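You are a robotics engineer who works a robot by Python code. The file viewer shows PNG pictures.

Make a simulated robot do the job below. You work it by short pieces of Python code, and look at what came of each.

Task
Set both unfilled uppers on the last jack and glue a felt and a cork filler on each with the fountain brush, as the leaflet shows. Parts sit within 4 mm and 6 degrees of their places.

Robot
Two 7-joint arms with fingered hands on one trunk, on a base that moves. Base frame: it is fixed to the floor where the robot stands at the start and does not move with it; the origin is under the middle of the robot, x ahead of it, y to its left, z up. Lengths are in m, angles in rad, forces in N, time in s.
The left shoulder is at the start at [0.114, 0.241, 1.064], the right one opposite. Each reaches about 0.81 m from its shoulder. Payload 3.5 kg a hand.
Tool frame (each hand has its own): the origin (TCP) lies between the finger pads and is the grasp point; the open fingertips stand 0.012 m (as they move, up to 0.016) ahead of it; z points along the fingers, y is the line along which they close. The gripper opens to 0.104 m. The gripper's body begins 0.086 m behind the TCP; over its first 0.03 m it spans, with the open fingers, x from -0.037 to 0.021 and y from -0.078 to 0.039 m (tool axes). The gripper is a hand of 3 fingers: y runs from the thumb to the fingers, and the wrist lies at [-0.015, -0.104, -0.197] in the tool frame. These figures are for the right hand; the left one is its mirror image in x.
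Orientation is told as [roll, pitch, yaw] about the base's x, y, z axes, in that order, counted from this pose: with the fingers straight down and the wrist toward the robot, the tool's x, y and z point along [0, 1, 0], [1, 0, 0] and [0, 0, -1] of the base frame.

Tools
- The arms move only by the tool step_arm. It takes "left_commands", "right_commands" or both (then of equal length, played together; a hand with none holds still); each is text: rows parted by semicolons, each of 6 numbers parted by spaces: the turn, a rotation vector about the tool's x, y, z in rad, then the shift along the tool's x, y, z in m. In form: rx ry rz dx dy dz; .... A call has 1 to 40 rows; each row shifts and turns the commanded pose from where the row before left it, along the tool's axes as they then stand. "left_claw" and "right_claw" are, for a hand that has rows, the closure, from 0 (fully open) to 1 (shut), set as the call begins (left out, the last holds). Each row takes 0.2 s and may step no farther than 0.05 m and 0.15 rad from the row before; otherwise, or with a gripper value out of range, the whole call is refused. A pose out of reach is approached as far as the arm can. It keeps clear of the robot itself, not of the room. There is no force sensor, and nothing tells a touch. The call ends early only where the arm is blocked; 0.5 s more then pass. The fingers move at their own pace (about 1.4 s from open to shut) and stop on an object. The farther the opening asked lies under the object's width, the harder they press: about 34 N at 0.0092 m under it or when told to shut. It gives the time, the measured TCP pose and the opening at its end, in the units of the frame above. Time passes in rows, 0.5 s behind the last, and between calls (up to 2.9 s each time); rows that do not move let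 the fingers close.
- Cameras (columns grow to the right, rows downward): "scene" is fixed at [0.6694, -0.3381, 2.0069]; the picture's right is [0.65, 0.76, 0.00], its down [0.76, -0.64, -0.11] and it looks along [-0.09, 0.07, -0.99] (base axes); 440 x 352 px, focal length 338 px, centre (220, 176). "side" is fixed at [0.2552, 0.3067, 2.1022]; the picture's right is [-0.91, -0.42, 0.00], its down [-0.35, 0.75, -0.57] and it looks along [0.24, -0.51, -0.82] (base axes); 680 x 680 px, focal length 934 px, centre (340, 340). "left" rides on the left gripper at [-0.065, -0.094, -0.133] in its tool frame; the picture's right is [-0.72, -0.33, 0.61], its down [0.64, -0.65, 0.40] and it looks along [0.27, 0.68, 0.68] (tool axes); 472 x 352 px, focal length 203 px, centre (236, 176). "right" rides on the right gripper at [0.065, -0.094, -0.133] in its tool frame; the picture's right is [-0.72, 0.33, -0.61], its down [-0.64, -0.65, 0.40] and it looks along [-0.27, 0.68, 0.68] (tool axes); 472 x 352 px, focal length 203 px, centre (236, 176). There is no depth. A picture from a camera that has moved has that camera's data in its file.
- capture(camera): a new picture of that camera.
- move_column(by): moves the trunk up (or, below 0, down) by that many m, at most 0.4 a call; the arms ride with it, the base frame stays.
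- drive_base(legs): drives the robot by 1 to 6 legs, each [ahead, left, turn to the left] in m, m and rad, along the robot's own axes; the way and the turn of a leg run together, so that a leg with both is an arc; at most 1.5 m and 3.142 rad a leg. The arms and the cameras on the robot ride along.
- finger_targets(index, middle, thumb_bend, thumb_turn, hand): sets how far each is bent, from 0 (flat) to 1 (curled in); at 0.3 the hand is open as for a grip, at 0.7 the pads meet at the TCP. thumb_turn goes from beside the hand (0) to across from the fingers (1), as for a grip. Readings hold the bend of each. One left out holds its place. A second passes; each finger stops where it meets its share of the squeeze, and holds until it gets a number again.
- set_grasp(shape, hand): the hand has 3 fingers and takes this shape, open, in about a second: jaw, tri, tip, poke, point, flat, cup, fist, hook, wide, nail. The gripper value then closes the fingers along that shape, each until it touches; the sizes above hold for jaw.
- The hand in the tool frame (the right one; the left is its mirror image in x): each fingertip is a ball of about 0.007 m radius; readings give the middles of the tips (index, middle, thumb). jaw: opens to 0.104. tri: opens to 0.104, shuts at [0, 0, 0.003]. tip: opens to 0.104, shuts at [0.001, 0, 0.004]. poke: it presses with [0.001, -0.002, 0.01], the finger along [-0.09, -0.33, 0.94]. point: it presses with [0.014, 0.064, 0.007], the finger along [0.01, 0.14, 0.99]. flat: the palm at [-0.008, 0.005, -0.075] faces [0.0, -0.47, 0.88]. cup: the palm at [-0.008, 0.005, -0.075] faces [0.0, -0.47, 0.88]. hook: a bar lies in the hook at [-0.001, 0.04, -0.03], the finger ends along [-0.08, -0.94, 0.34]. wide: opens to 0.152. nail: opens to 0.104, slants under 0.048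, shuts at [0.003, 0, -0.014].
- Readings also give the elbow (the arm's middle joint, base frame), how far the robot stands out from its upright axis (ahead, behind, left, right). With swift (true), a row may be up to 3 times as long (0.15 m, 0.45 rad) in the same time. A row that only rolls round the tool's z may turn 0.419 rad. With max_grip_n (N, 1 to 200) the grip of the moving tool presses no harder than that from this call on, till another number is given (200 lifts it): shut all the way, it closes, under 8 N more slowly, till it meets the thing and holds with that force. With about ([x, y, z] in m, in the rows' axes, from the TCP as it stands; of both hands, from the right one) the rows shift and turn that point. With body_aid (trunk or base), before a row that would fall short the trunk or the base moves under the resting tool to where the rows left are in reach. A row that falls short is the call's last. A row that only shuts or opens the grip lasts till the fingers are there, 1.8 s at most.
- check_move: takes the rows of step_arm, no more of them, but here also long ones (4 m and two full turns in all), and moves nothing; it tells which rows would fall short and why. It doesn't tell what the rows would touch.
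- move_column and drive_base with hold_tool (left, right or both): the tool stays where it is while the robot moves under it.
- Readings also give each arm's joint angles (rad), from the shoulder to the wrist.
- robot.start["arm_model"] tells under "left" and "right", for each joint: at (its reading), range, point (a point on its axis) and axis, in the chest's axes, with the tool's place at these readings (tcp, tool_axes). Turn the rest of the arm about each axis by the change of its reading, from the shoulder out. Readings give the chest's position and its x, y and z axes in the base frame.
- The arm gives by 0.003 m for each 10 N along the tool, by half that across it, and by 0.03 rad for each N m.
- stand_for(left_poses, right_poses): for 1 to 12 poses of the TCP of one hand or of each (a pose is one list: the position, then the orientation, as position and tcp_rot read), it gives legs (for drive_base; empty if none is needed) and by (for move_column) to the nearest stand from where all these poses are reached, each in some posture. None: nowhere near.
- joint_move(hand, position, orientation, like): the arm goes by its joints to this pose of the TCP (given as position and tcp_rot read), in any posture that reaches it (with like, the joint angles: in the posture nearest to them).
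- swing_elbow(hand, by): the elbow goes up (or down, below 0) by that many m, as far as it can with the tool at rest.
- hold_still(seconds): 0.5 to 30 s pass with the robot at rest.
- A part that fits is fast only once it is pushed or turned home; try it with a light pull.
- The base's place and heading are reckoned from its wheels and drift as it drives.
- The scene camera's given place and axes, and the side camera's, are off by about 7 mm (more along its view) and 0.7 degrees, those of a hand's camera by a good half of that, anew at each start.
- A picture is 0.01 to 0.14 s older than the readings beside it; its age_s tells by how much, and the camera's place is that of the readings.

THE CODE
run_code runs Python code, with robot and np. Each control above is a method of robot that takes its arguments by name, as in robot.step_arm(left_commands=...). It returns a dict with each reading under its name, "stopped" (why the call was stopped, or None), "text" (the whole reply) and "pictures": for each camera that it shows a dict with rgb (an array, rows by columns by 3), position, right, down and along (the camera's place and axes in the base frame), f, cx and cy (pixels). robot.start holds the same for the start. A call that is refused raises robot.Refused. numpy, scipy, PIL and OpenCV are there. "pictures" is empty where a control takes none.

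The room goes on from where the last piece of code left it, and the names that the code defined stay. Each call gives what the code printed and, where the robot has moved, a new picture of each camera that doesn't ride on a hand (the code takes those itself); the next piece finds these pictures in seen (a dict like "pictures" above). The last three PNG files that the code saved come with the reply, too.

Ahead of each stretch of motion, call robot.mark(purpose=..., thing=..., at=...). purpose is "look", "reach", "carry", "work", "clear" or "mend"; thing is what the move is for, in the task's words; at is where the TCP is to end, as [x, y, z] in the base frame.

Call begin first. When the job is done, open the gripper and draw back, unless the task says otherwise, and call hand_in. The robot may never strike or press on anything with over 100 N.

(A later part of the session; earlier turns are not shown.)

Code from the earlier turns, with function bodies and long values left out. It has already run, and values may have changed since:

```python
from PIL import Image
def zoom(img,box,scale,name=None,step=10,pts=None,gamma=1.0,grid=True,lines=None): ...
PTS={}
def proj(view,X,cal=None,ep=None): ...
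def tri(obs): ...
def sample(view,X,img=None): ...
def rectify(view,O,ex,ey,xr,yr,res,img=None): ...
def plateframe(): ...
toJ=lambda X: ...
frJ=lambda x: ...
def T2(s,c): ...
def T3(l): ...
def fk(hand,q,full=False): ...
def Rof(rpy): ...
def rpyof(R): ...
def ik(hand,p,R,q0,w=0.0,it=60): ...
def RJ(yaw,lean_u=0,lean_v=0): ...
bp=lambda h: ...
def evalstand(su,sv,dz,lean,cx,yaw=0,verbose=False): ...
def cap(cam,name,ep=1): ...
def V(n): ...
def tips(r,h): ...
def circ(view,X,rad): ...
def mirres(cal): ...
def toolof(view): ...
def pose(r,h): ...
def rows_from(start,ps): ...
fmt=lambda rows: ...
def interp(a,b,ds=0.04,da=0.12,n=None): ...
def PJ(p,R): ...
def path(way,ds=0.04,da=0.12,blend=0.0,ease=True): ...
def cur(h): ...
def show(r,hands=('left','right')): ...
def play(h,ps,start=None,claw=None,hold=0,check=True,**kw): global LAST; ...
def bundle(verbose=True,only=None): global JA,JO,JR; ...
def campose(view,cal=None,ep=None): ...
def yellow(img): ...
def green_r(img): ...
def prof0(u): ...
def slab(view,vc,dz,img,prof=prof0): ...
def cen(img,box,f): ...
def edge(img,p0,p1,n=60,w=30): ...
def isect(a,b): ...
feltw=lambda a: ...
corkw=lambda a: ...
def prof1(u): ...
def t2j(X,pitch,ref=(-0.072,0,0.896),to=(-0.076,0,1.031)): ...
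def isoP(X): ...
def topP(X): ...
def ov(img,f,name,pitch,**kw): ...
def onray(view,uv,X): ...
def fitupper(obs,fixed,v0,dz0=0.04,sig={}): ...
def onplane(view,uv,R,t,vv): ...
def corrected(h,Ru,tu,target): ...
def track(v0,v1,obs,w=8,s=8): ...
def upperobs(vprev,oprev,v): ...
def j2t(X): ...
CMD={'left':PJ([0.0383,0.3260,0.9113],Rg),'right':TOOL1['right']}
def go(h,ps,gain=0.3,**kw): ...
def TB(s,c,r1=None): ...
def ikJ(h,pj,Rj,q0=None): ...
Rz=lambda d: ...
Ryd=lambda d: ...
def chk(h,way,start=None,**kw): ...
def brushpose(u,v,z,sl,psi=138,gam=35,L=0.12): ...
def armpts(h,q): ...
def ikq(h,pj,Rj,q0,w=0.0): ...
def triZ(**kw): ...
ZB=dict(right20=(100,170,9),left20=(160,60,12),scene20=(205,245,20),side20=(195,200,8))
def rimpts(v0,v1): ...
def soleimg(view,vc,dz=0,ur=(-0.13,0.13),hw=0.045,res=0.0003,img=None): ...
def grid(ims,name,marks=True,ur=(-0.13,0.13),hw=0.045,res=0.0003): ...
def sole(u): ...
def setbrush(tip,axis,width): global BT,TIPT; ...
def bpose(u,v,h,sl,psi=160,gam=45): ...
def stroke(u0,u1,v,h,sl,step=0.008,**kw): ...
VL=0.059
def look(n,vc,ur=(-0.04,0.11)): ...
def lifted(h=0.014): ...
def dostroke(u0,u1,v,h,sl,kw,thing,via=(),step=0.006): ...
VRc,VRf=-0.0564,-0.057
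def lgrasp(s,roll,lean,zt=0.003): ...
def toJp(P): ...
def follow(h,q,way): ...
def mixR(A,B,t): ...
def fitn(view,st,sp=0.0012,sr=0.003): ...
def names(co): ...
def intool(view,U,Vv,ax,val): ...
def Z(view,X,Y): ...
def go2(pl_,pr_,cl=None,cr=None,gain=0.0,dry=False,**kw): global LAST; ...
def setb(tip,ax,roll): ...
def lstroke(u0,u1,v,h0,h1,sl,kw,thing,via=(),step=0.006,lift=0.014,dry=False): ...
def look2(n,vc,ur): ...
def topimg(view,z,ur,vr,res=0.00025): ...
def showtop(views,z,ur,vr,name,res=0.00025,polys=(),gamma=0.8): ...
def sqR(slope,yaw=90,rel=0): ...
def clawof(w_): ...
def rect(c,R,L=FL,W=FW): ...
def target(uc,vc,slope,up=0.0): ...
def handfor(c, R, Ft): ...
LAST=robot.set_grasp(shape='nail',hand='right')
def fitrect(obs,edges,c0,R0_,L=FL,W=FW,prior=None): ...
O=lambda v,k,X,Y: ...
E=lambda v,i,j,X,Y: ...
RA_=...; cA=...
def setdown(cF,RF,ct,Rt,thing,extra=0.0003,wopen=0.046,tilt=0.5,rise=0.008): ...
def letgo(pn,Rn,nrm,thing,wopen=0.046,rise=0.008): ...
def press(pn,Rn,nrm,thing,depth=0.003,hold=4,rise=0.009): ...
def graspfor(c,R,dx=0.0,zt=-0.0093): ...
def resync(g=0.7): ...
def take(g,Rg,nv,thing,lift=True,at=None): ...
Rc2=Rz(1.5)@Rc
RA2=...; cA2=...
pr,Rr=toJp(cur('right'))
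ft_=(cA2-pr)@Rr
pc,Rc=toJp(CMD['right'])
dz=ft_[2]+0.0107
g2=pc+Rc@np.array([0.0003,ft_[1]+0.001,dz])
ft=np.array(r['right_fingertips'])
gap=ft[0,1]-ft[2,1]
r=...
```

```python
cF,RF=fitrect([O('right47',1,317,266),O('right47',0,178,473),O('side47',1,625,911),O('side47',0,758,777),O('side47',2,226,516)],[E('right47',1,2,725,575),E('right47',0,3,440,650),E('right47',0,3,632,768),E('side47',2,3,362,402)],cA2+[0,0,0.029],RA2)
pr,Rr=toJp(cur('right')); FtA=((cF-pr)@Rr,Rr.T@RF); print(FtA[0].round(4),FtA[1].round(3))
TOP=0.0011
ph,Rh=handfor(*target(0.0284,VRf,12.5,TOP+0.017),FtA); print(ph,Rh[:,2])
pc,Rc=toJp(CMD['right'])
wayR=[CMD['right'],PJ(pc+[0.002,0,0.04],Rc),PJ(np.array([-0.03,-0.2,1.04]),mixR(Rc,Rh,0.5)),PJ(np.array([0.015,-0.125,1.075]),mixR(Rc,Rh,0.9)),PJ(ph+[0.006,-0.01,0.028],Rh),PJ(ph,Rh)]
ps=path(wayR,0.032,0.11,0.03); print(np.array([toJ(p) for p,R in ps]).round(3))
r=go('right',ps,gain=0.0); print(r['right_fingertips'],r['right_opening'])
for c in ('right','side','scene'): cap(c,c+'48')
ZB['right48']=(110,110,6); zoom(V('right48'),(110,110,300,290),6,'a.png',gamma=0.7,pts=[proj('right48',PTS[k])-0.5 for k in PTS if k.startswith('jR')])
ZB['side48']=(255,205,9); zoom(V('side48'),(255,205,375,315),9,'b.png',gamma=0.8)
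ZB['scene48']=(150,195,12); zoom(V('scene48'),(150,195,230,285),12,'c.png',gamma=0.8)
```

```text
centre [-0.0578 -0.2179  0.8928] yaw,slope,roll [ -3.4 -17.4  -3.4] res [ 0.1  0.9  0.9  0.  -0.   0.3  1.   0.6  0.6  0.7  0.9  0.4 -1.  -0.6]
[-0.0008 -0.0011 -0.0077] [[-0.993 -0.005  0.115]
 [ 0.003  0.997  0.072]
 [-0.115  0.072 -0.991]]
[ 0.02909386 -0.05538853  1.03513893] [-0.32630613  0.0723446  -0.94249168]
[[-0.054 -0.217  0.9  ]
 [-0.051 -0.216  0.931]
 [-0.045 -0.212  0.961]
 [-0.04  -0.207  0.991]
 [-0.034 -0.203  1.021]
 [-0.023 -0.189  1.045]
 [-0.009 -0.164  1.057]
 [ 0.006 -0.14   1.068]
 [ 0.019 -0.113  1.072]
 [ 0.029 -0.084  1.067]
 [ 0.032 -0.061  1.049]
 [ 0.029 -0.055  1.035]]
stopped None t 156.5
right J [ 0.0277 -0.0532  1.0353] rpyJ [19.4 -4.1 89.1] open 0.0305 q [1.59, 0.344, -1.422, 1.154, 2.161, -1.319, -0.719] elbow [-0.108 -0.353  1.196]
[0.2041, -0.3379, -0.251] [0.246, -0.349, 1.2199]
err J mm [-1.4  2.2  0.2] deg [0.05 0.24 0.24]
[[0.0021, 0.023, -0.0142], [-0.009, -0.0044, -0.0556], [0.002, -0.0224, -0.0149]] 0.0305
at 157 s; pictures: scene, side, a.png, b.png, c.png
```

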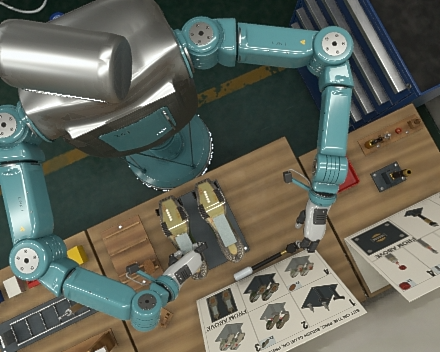

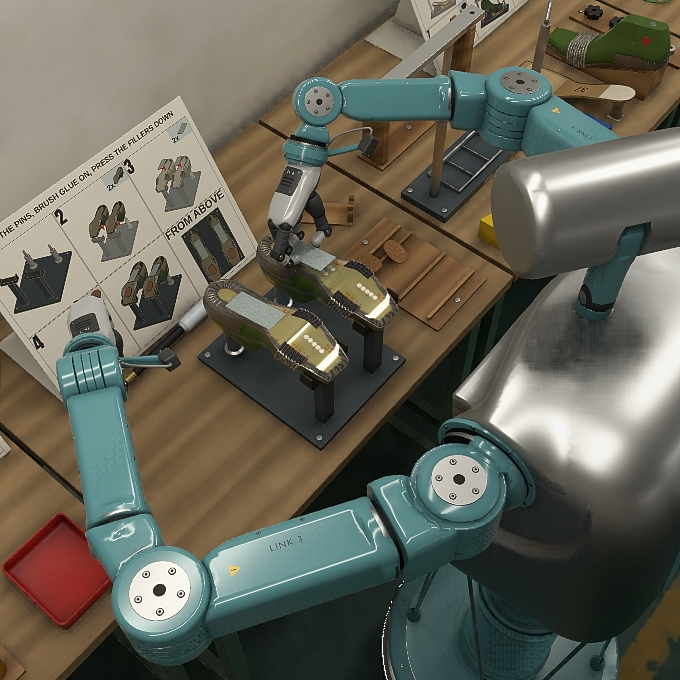

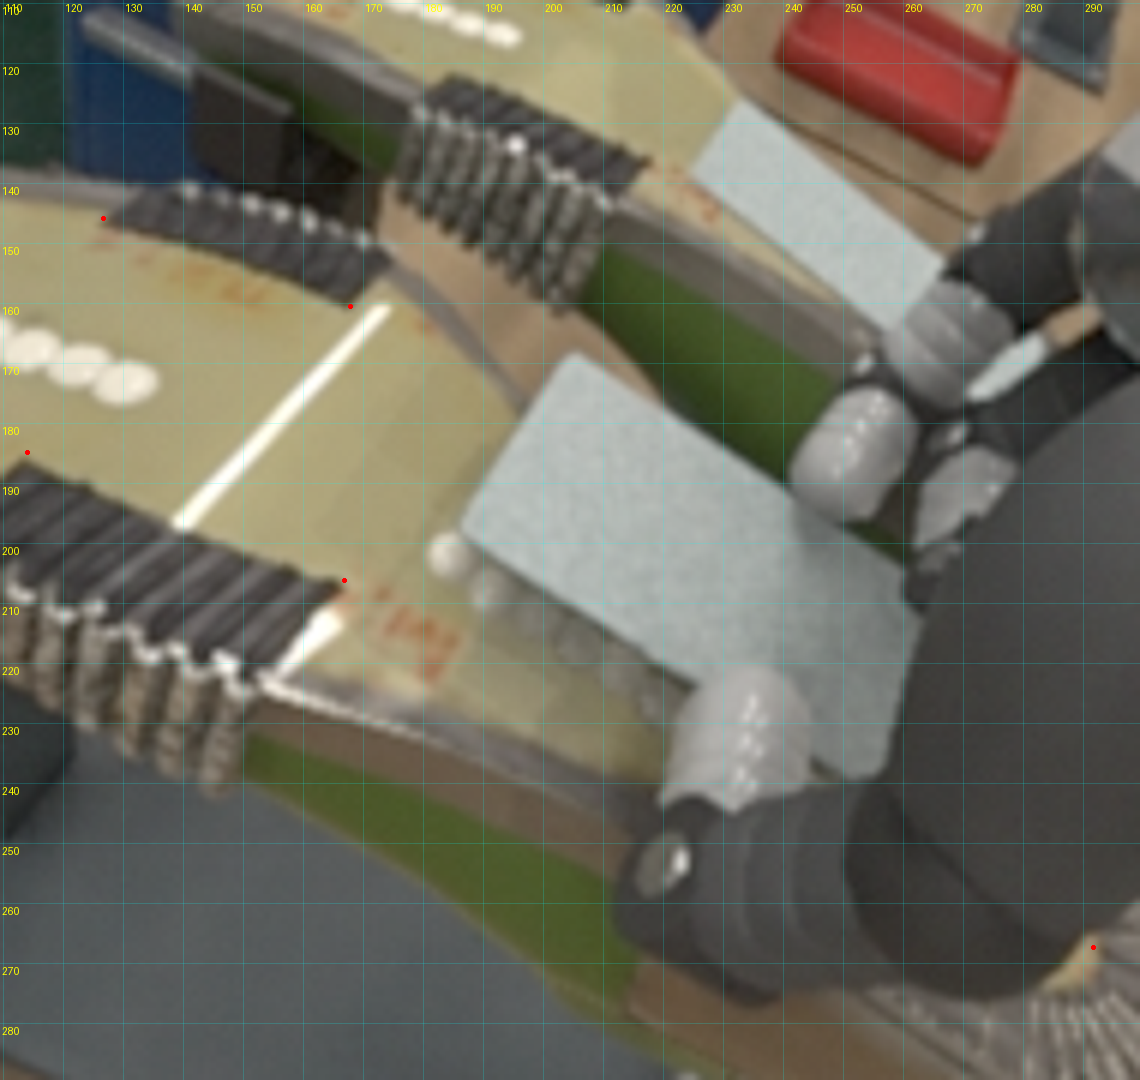

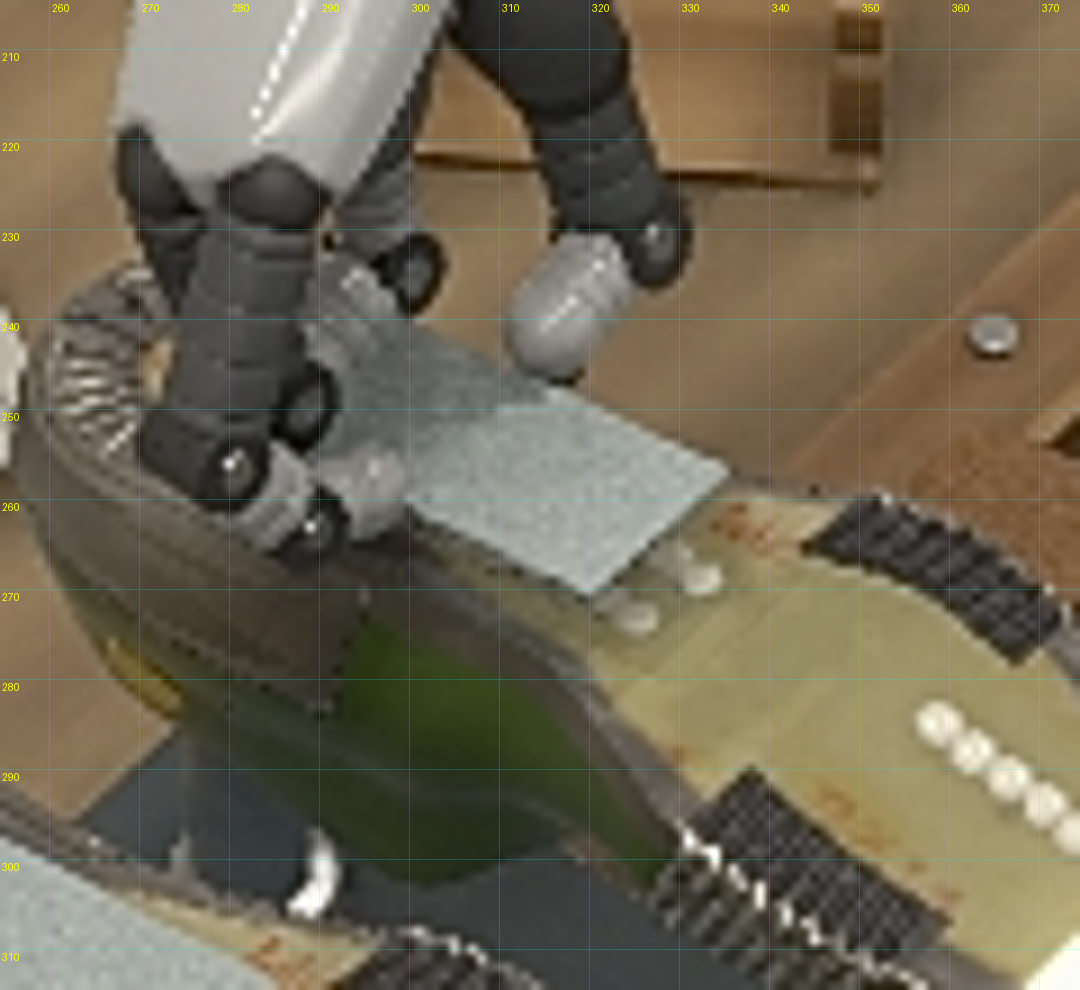

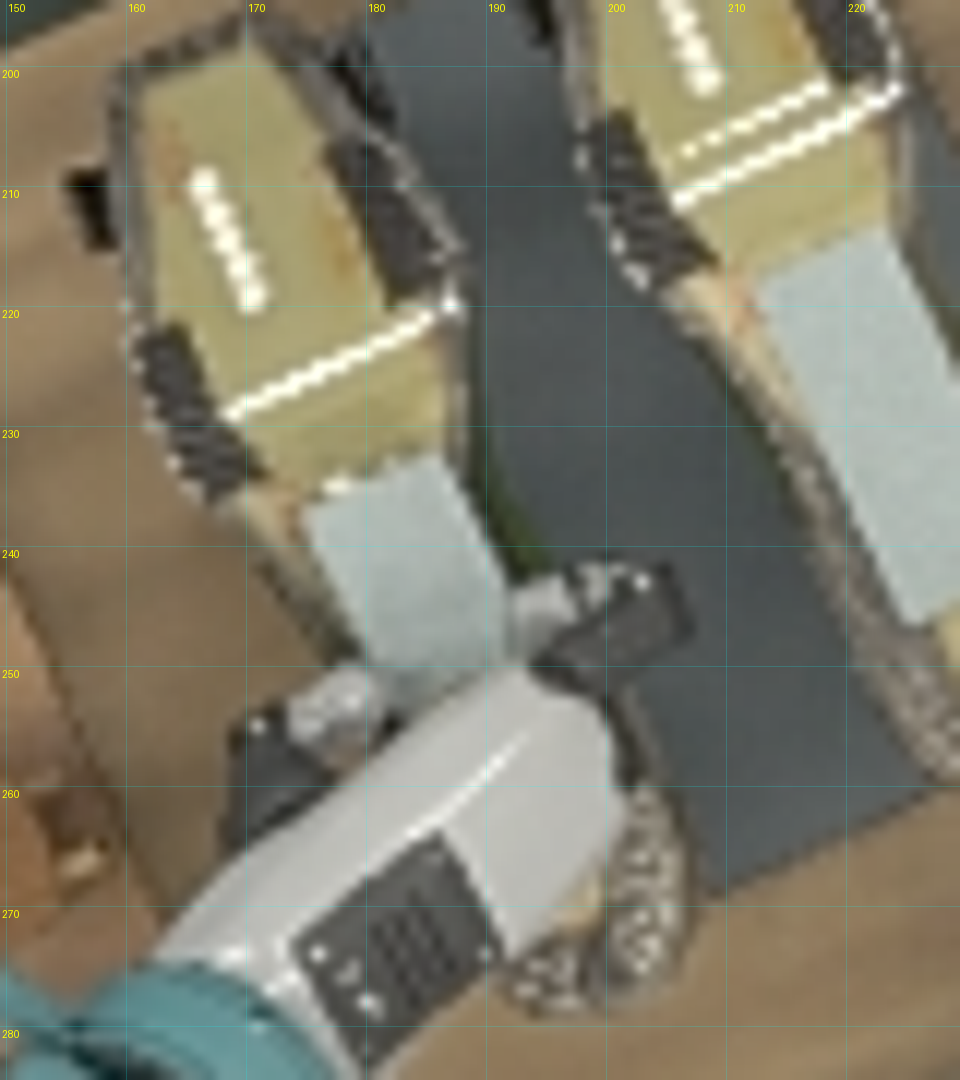

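```python
fitn('right48',{'jRpLh':Z('right48',350,307),'jRpLt':Z('right48',98,220),'jRpRh':Z('right48',343,583),'jRpRt':Z('right48',24,459)})
cF,RF=fitrect([O('right48',1,573,349),O('right48',0,456,524),O('side48',1,592,598),O('side48',0,735,468),O('scene48',0,301,507),O('scene48',1,440,450)],[E('right48',1,2,905,571),E('right48',0,3,705,683),E('right48',0,3,845,780),E('side48',1,2,405,496),E('side48',0,3,415,319),E('scene48',1,2,508,585),E('scene48',0,3,366,660)],np.array([0.032,-0.055,1.043]),Ryd(12))
ct,Rt=target(0.0284,VRf,12.5,TOP); print('felt - target in target axes',((cF-ct)@Rt).round(4))
# the first felt, seen from here as well
c1,R1=fitrect([O('right48',1,741,97),O('right48',0,690,174),O('scene48',0,757,283),O('scene48',1,886,226),O('scene48',3,903,628)]+[('side48',k,*proj('side48',frJ(rect(*target(0.0275,VL+0.0013,12.5,TOP))[k]))) for k in ()],[E('right48',1,2,940,262),E('right48',0,3,885,330)],*target(0.0284,VL,12.5,TOP),prior=0.02)
print((c1-target(0.0284,VL,12.5,TOP)[0]).round(4))
```

```text
shift J mm [-0.2  0.7 -0.2] deg [-0.    0.02 -0.08] [-0.3  0.3  0.4  0.1 -0.   0.2 -0.  -0.6]
centre [ 0.0324 -0.0542  1.0442] yaw,slope,roll [ 0.2 10.6  2.9] res [ 0.1 -0.4 -0.2  0.1 -0.2 -0.3 -0.1  0.3 -0.2  0.6 -0.1 -0.1 -0.4 -0.4
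  0.6  0.6 -0.4 -0.3  0.3]
felt - target in target axes [-0.0004  0.0028  0.0191]
centre [0.029  0.0601 1.0233] yaw,slope,roll [-0.5 12.9 -0.1] res [ 0.1  0.3 -0.2  0.1 -0.6  0.2  0.1 -0.4  0.4 -0.1  0.3  0.1]
[ 0.0003  0.0011 -0.0021]
at 157 s; pictures: none, as the robot has not moved
```

```python
nrm=Rt[:,2]
pn,Rn=setdown(cF-np.array([0,0.0015,0]),RF,ct,Rt,'felt filler',extra=-0.0005,tilt=0.7)
for c in ('right','side','scene'): cap(c,c+'49')
T4=frJ(rect(ct,Rt)); T4=np.vstack([T4,T4[:1]])
ZB['right49']=(110,110,6); zoom(V('right49'),(110,110,300,290),6,'a.png',gamma=0.7,pts=[proj('right49',PTS[k])-0.5 for k in PTS if k.startswith('jR')])
ZB['side49']=(255,205,9); zoom(V('side49'),(255,205,375,315),9,'b.png',gamma=0.8)
grid([soleimg(v+'49',VRf,dz=TOP,res=0.0002,ur=(-0.07,0.12),hw=0.04) for v in('side','right','scene')],'c.png',res=0.0002,ur=(-0.07,0.12),hw=0.04)
```

```text
stopped None t 157.7
right J [ 0.0249 -0.0568  1.0185] rpyJ [20.2 -2.1 89. ] open 0.0306 q [1.567, 0.342, -1.44, 1.157, 2.138, -1.319, -0.71] elbow [-0.11  -0.354  1.187]
[0.2041, -0.3379, -0.251] [0.246, -0.3489, 1.2199]
err J mm [-0.4  0.2  1.5] deg [ 0.16 -0.26 -0.12]
[[0.0021, 0.023, -0.0142], [-0.009, -0.0044, -0.0556], [0.002, -0.0224, -0.0149]]
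at 158 s; pictures: scene, side, a.png, b.png, c.png
```

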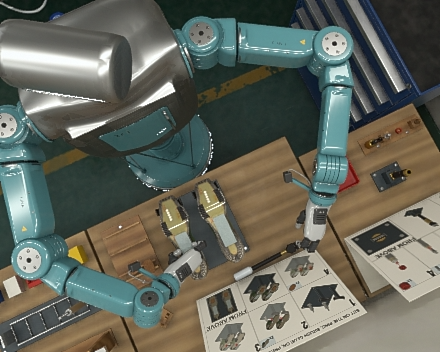

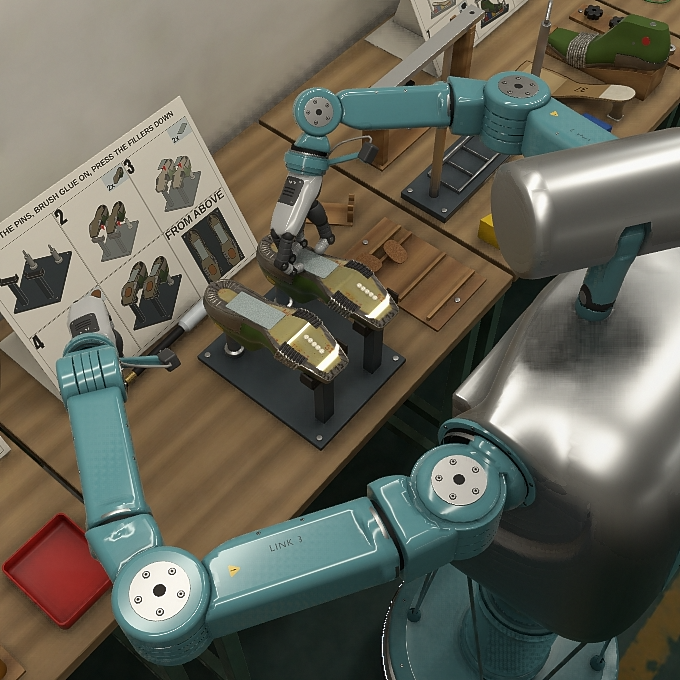

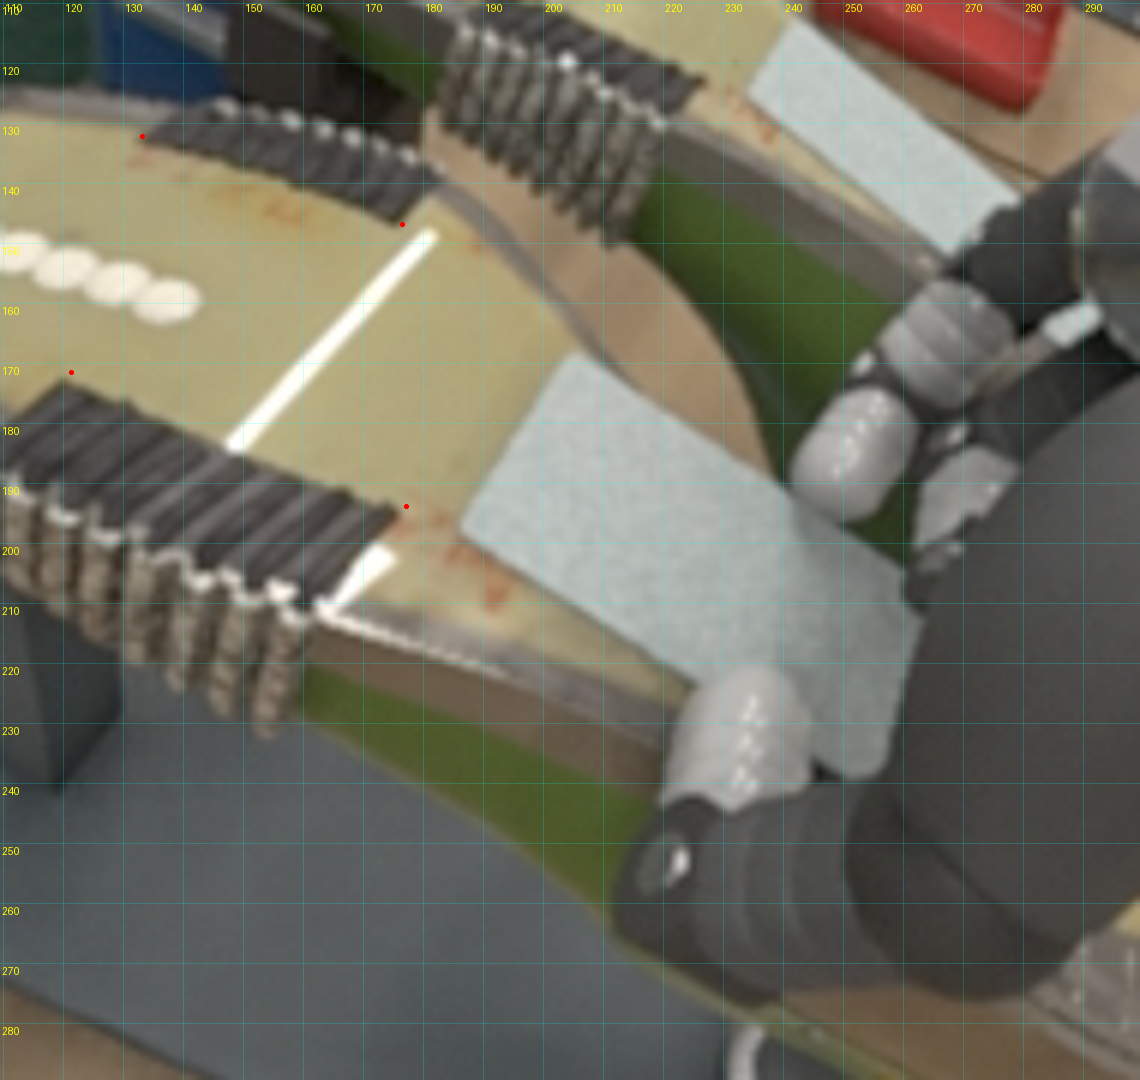

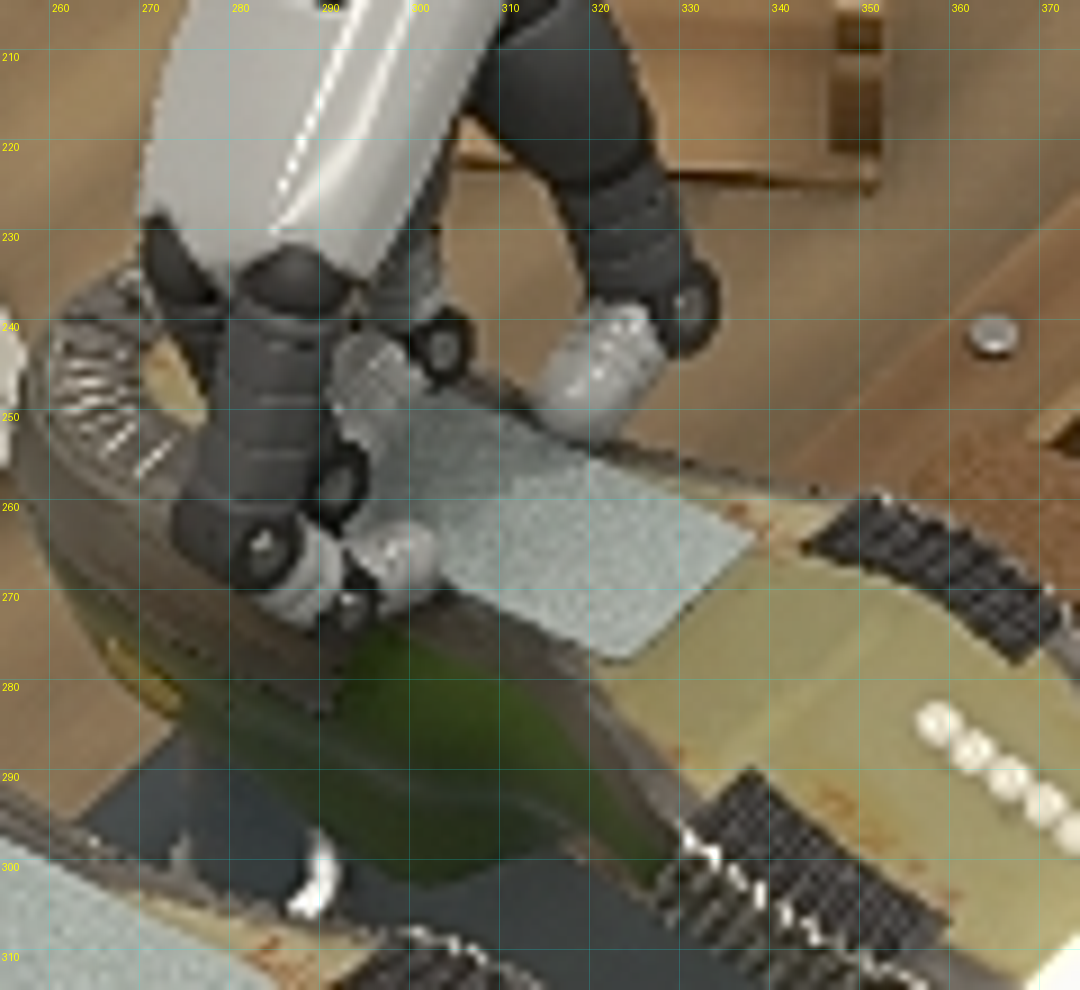

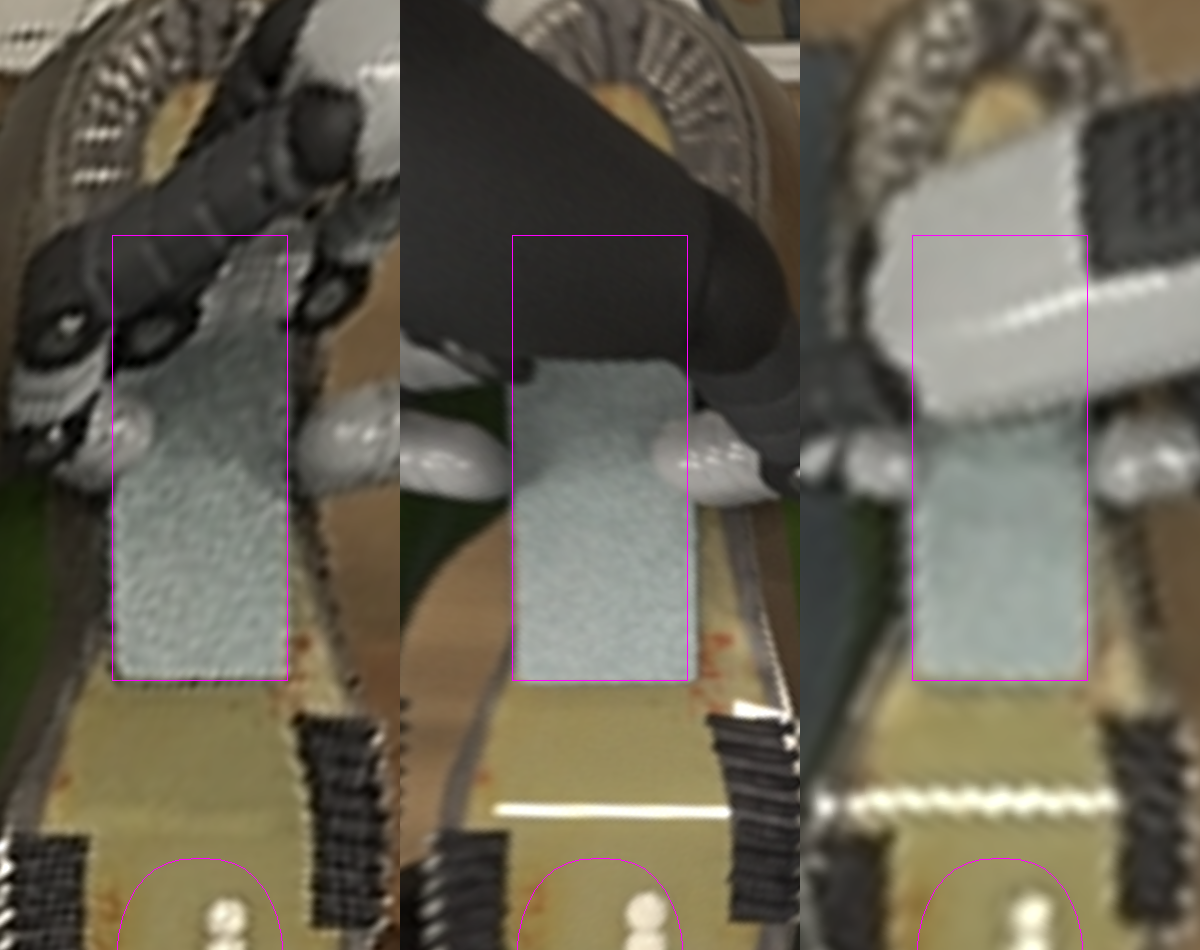

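```python
pn=pn-nrm*0.0013
robot.mark(purpose='carry',thing='felt filler',at=list(frJ(pn)))
go('right',[PJ(pn,Rn)],gain=0.0)
letgo(pn,Rn,nrm,'felt filler',rise=0.009)
cap('side','side50a'); cap('right','right50a'); cap('scene','scene50a')
grid([soleimg(v+'50a',VRf,dz=0,res=0.0002,ur=(-0.07,0.12),hw=0.04) for v in('side','right','scene')],'a.png',res=0.0002,ur=(-0.07,0.12),hw=0.04)
showtop(['side50a','scene50a'],0.868,(-0.025,0.075),(-0.30,-0.185),'b.png',res=0.0002)
ZB['side50a']=(345,228,16); zoom(V('side50a'),(345,228,415,280),16,'c.png',gamma=0.8,step=5)
```

```text
stopped None t 158.0
right J [ 0.0245 -0.0567  1.016 ] rpyJ [20.3 -2.2 89. ] open 0.0307 q [1.566, 0.342, -1.44, 1.157, 2.138, -1.319, -0.712] elbow [-0.11  -0.354  1.187]
[0.2041, -0.3379, -0.251] [0.2459, -0.3489, 1.2199]
err J mm [-0.4  0.2  0.3] deg [ 0.28 -0.15 -0.06]
stopped None t 159.9
right J [ 0.0253 -0.0566  1.0254] rpyJ [20.2 -2.  88.9] open 0.0462 q [1.578, 0.34, -1.431, 1.154, 2.14, -1.332, -0.703] elbow [-0.109 -0.349  1.19 ]
[0.2041, -0.3379, -0.251] [0.2461, -0.3489, 1.2199]
err J mm [-1.6  0.3  0.9] deg [ 0.04 -0.26 -0.24]
[[0.0011, 0.0304, -0.0145], [-0.0094, -0.0037, -0.0463], [0.001, -0.0322, -0.0139]]
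at 160 s; pictures: scene, side, a.png, b.png, c.png
```

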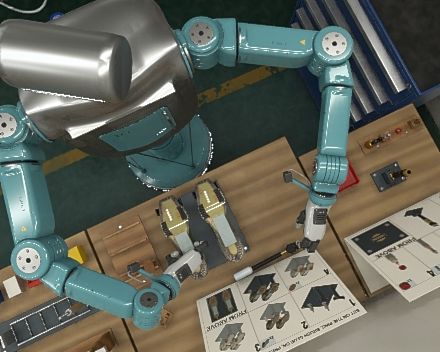

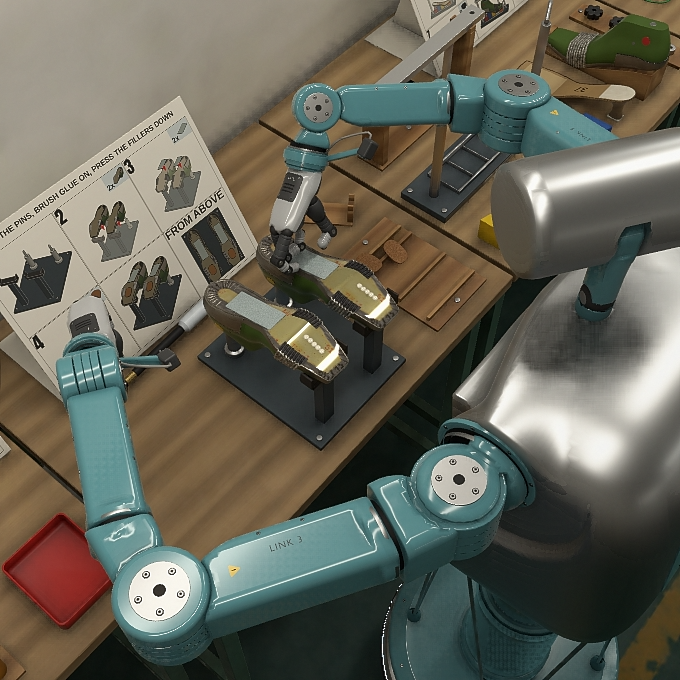

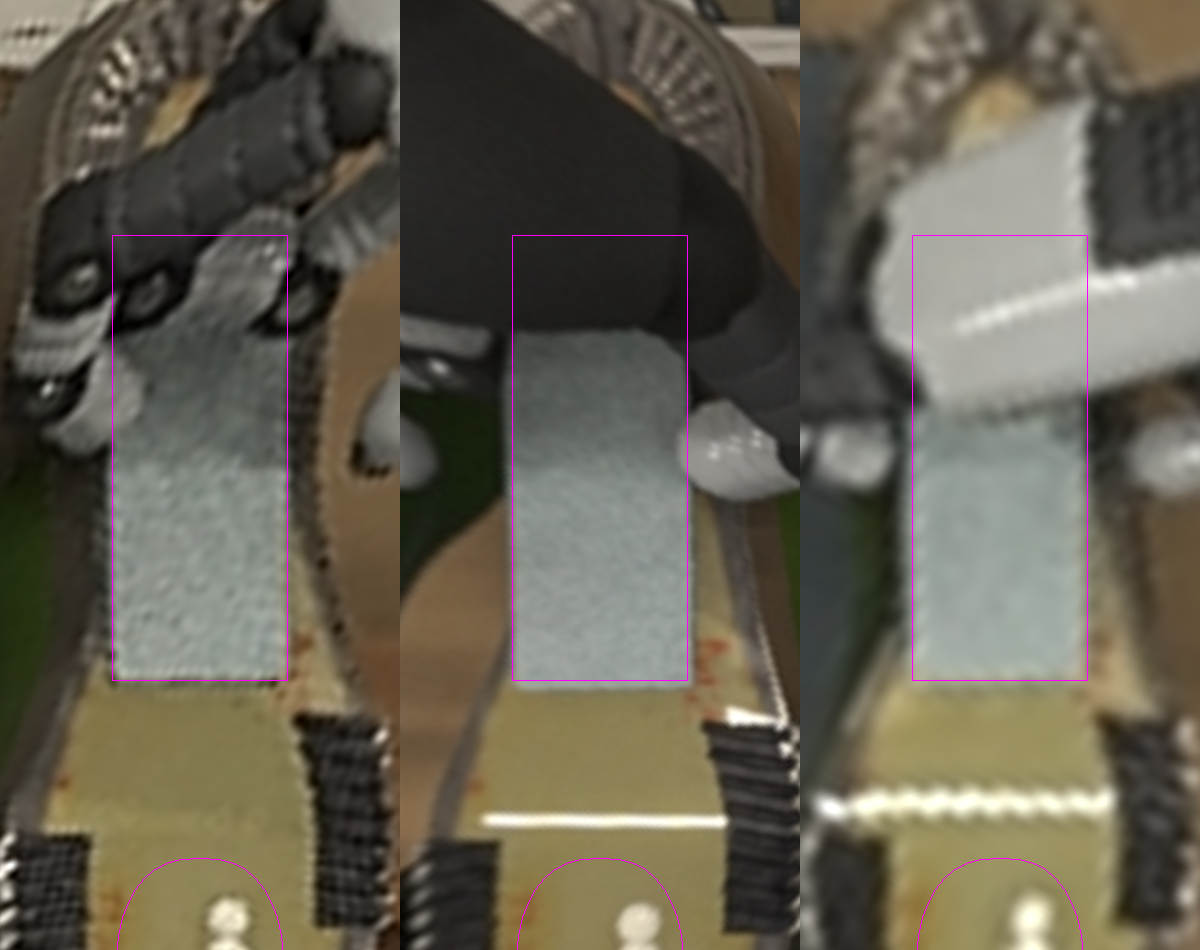

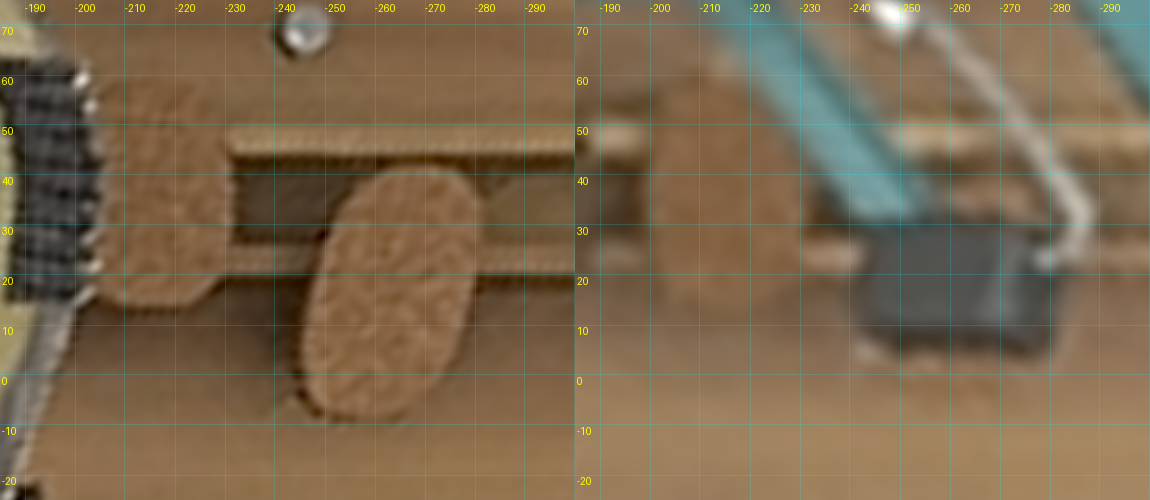

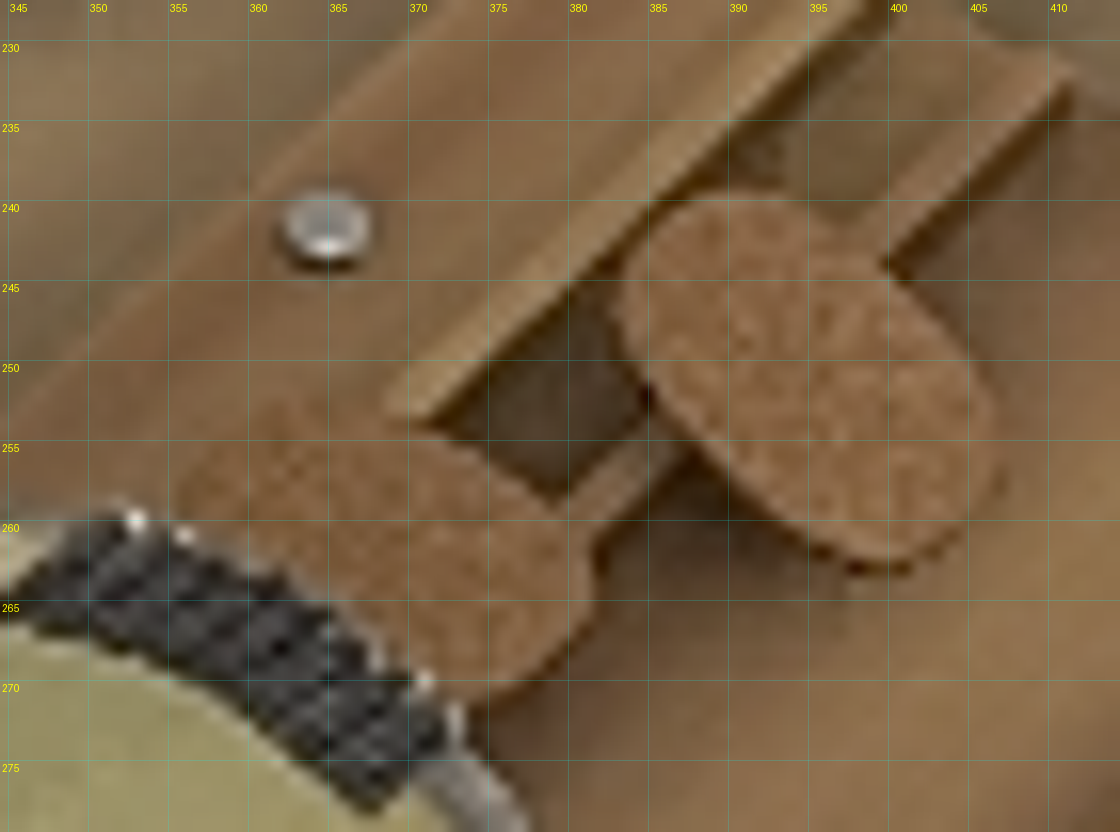

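```python
def press2(pn,Rn,nrm,thing,depth=0.0058,rise=0.009):
    robot.mark(purpose='work',thing=thing,at=list(frJ(pn-nrm*depth)))
    ps=[PJ(pn+nrm*z,Rn) for z in(rise-0.0005,rise-0.001,0.0055,0.002,-depth*0.45,-depth*0.85,-depth)]
    r=go('right',ps,gain=0.0,claw=1.0,max_grip_n=20,hold=3); print(r['right_fingertips'])
    print('short along normal, mm',round((toJ(cur('right')[0])-(pn-nrm*depth))@nrm*1000,1))
    cap('side','sideP'); cap('right','rightP')
def unpress(pn,Rn,nrm,thing):
    robot.mark(purpose='clear',thing=thing,at=list(frJ(pn+nrm*0.008)))
    go('right',[PJ(pn+nrm*z,Rn) for z in(0.0,0.008)],gain=0.0)
press2(pn,Rn,nrm,'felt filler'); unpress(pn,Rn,nrm,'felt filler')
cKB=np.array([0.0175,-0.264,0.8665]); RKB=Rz(-3)@Ryd(-24)
gK,RgK=graspfor(cKB,RKB,-0.0035,-0.0107); nK=RKB[:,2]; print(gK)
ph,Rh=toJp(CMD['right'])
wayR=[CMD['right'],PJ(ph+[0.006,-0.012,0.035],Rh),PJ(np.array([0.015,-0.16,1.075]),mixR(RgK,Rh,0.62)),PJ(np.array([-0.015,-0.25,1.01]),mixR(RgK,Rh,0.2)),PJ(gK+nK*0.075,RgK),PJ(gK+nK*0.028,RgK)]
ps=path(wayR,0.036,0.11,0.03)
q=np.array(LAST['right_joint angles'])
for p_,R_ in ps:
    q,e,mg=ikq('right',*toJp((p_,R_)),q); A=armpts('right',q)
    print(toJ(p_).round(3),'pole dist',min(np.linalg.norm((a-[0.045,-0.413,min(a[2],1.10)])) for a in np.linspace(A[0],A[2],12)).round(3))
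robot.mark(purpose='reach',thing='cork filler',at=list(frJ(gK)))
r=go('right',ps,gain=0.0,claw=clawof(0.041)); print(r['right_fingertips'],r['right_opening'])
for c in ('right','side','scene'): cap(c,c+'51')
ZB['right51']=(160,140,8); zoom(V('right51'),(160,140,300,280),8,'a.png',gamma=0.7)
grid([soleimg(v,VRf,dz=0,res=0.0002,ur=(-0.07,0.12),hw=0.04) for v in('sideP','side51','scene51')],'b.png',res=0.0002,ur=(-0.07,0.12),hw=0.04)
```

```text
stopped None t 163.9
right J [ 0.0242 -0.0565  1.0165] rpyJ [20.1 -2.3 88.9] open 0.0 q [1.576, 0.346, -1.459, 1.162, 2.152, -1.304, -0.717] elbow [-0.107 -0.352  1.189]
[0.2041, -0.3379, -0.251] [0.2456, -0.349, 1.22]
err J mm [0.5 0.5 6.5] deg [ 0.39 -0.33 -0.24]
[[0.004, 0.003, -0.0156], [-0.0075, -0.0028, -0.0579], [0.0023, -0.0077, -0.0165]]
short along normal, mm 6.4
stopped None t 164.7
right J [ 0.0257 -0.0571  1.0218] rpyJ [20.2 -2.1 88.9] open 0.0 q [1.585, 0.34, -1.45, 1.15, 2.155, -1.325, -0.714] elbow [-0.109 -0.35   1.193]
[0.2041, -0.3378, -0.251] [0.246, -0.3489, 1.2199]
err J mm [-1.  -0.1 -1.7] deg [ 0.1  -0.21 -0.18]
[ 0.01978971 -0.2633189   0.85578957]
[ 0.029 -0.062  1.039] pole dist 0.18
[ 0.029 -0.086  1.061] pole dist 0.181
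[ 0.023 -0.118  1.067] pole dist 0.18
[ 0.017 -0.15   1.072] pole dist 0.184
[ 0.009 -0.179  1.061] pole dist 0.182
[-0.    -0.206  1.042] pole dist 0.174
[-0.009 -0.232  1.023] pole dist 0.163
[-0.014 -0.252  0.996] pole dist 0.15
[-0.013 -0.256  0.963] pole dist 0.139
[-0.01  -0.261  0.929] pole dist 0.135
[ 0.002 -0.262  0.897] pole dist 0.126
[ 0.008 -0.263  0.881] pole dist 0.119
stopped None t 167.5
right J [ 0.007  -0.2616  0.8796] rpyJ [-24.1   0.1  87. ] open 0.0412 q [1.292, 1.147, -1.599, 1.936, 1.508, -0.538, -0.981] elbow [-0.26  -0.537  1.157]
[0.2041, -0.3379, -0.251] [0.2466, -0.3497, 1.2176]
err J mm [-1.4  1.1 -1.8] deg [-0.12 -0.12  0.03]
[[0.0019, 0.0289, -0.0135], [-0.0088, -0.0045, -0.0473], [0.0015, -0.0277, -0.0143]] 0.0412
at 168 s; pictures: scene, side, a.png, b.png
```

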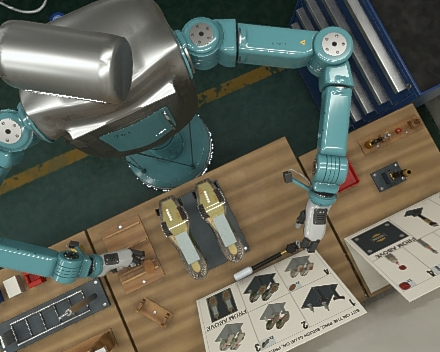

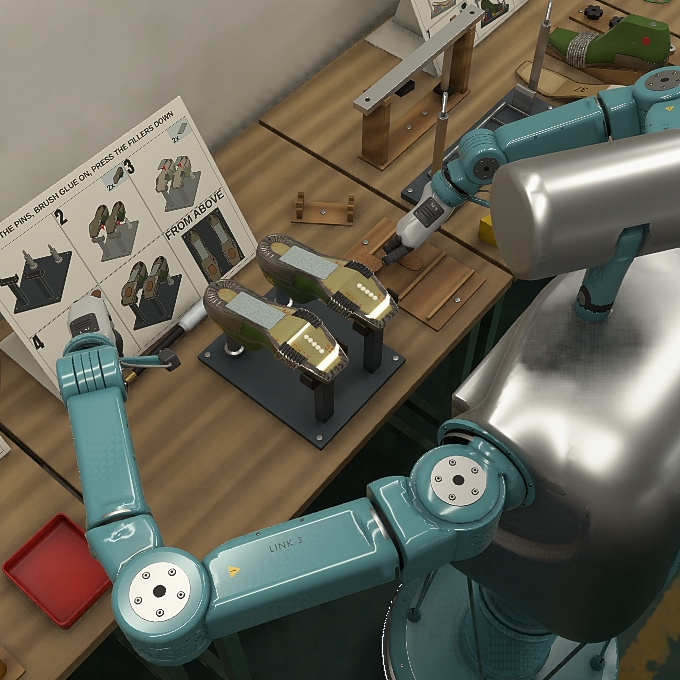

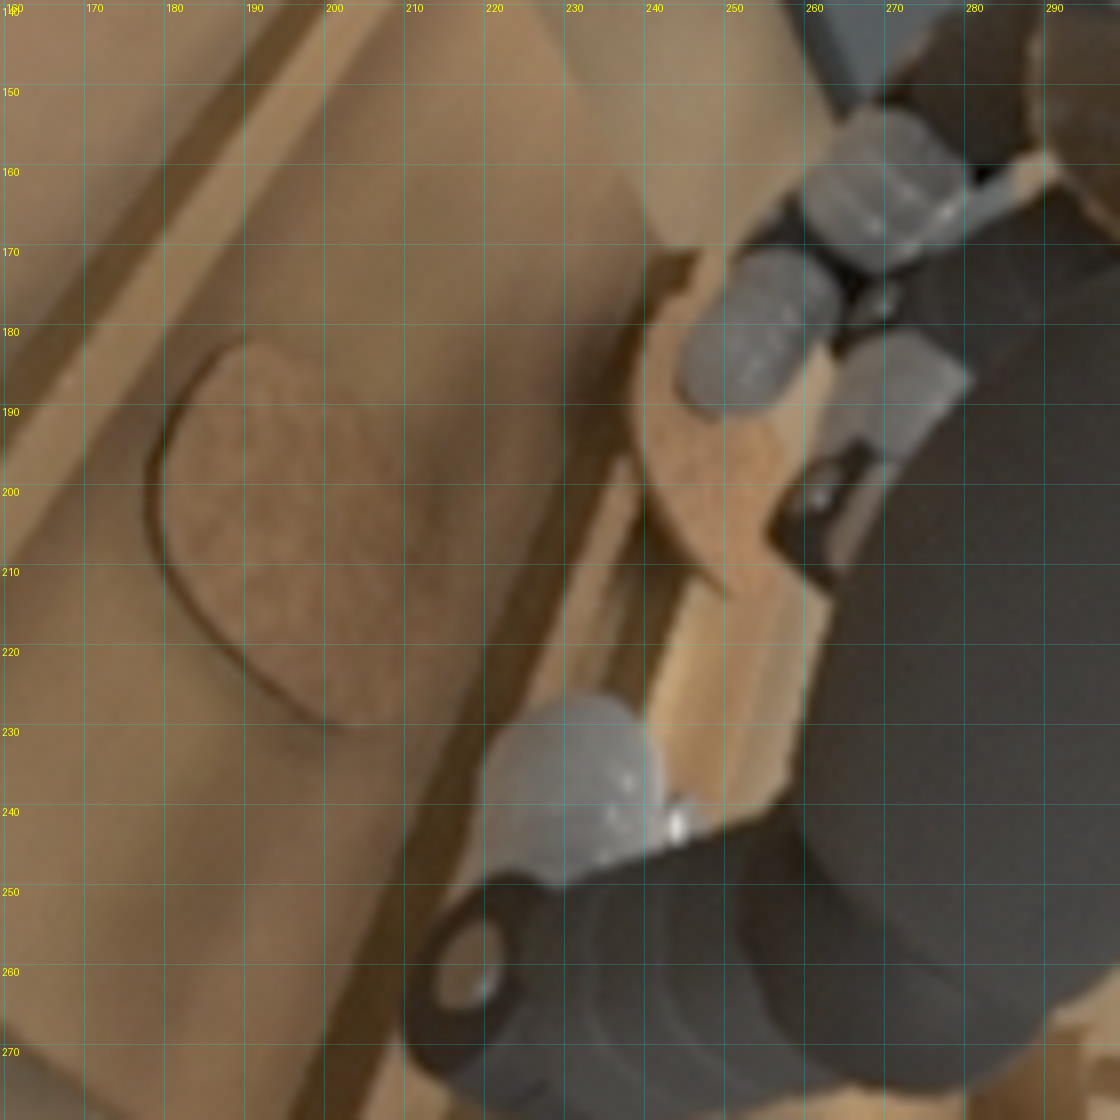

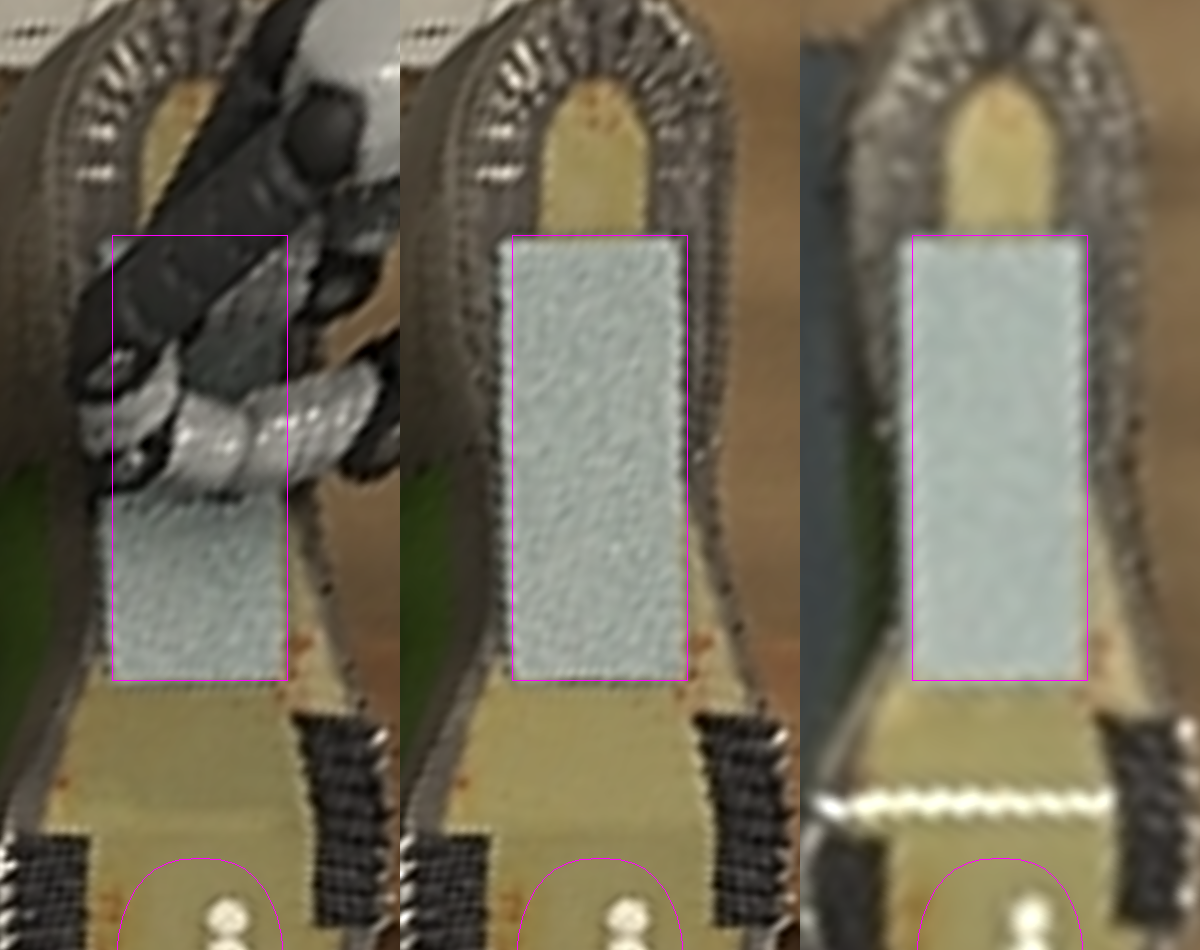

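```python
ims=[zoom(V(v),(350,225,440,290),6,gamma=0.8,grid=False) for v in('side0','side50a','sideP','side51')]
W=Image.new('RGB',(1080,780))
for i,im in enumerate(ims): W.paste(im,((i%2)*540,(i//2)*390))
W.save('a.png')
showtop(['side51','scene51','right51'],0.857,(-0.05,0.06),(-0.30,-0.22),'b.png',res=0.0002)
print(LAST['text'])
```

```text
time: 167.5
left_position: [0.8439, -0.2194, 1.059]
left_tcp_rot: [-0.159, -0.295, -0.645]
left_opening: 0.0316
left_shape: jaw
left_bend: [0.58, 0.58, 0.58, 1.0]
left_fingertips: [[-0.0061, 0.0217, 0.0043], [0.0104, 0.0231, 0.0043], [-0.0002, -0.0239, 0.0029]]
left_joint angles: [1.667, 1.148, -1.555, 1.723, 1.524, -0.618, 0.234]
left_elbow: [0.5361, 0.0947, 1.2129]
right_position: [0.6034, -0.6749, 0.8796]
right_tcp_rot: [-0.421, 0.002, 1.263]
right_opening: 0.0412
right_shape: nail
right_bend: [0.64, 0.93, 0.43, 1.0]
right_fingertips: [[0.0019, 0.0289, -0.0135], [-0.0088, -0.0045, -0.0473], [0.0015, -0.0277, -0.0143]]
right_joint angles: [1.292, 1.147, -1.599, 1.936, 1.508, -0.538, -0.981]
right_elbow: [0.2758, -0.8736, 1.1571]
right joints allow a turn about the tool's z of: [0.175, -3.665]
trunk travel left (down, up): [-0.314, 0.44]
robot x, y, heading: [0.2041, -0.3379, -0.251]
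stands out: [0.644, 0.24, 0.568, 0.569]
chest position: [0.2466, -0.3497, 1.2176]
chest axes: [[0.9614, -0.2487, -0.1176], [0.2505, 0.9681, 0.0], [0.1138, -0.0294, 0.9931]]
at 168 s; pictures: a.png, b.png
```

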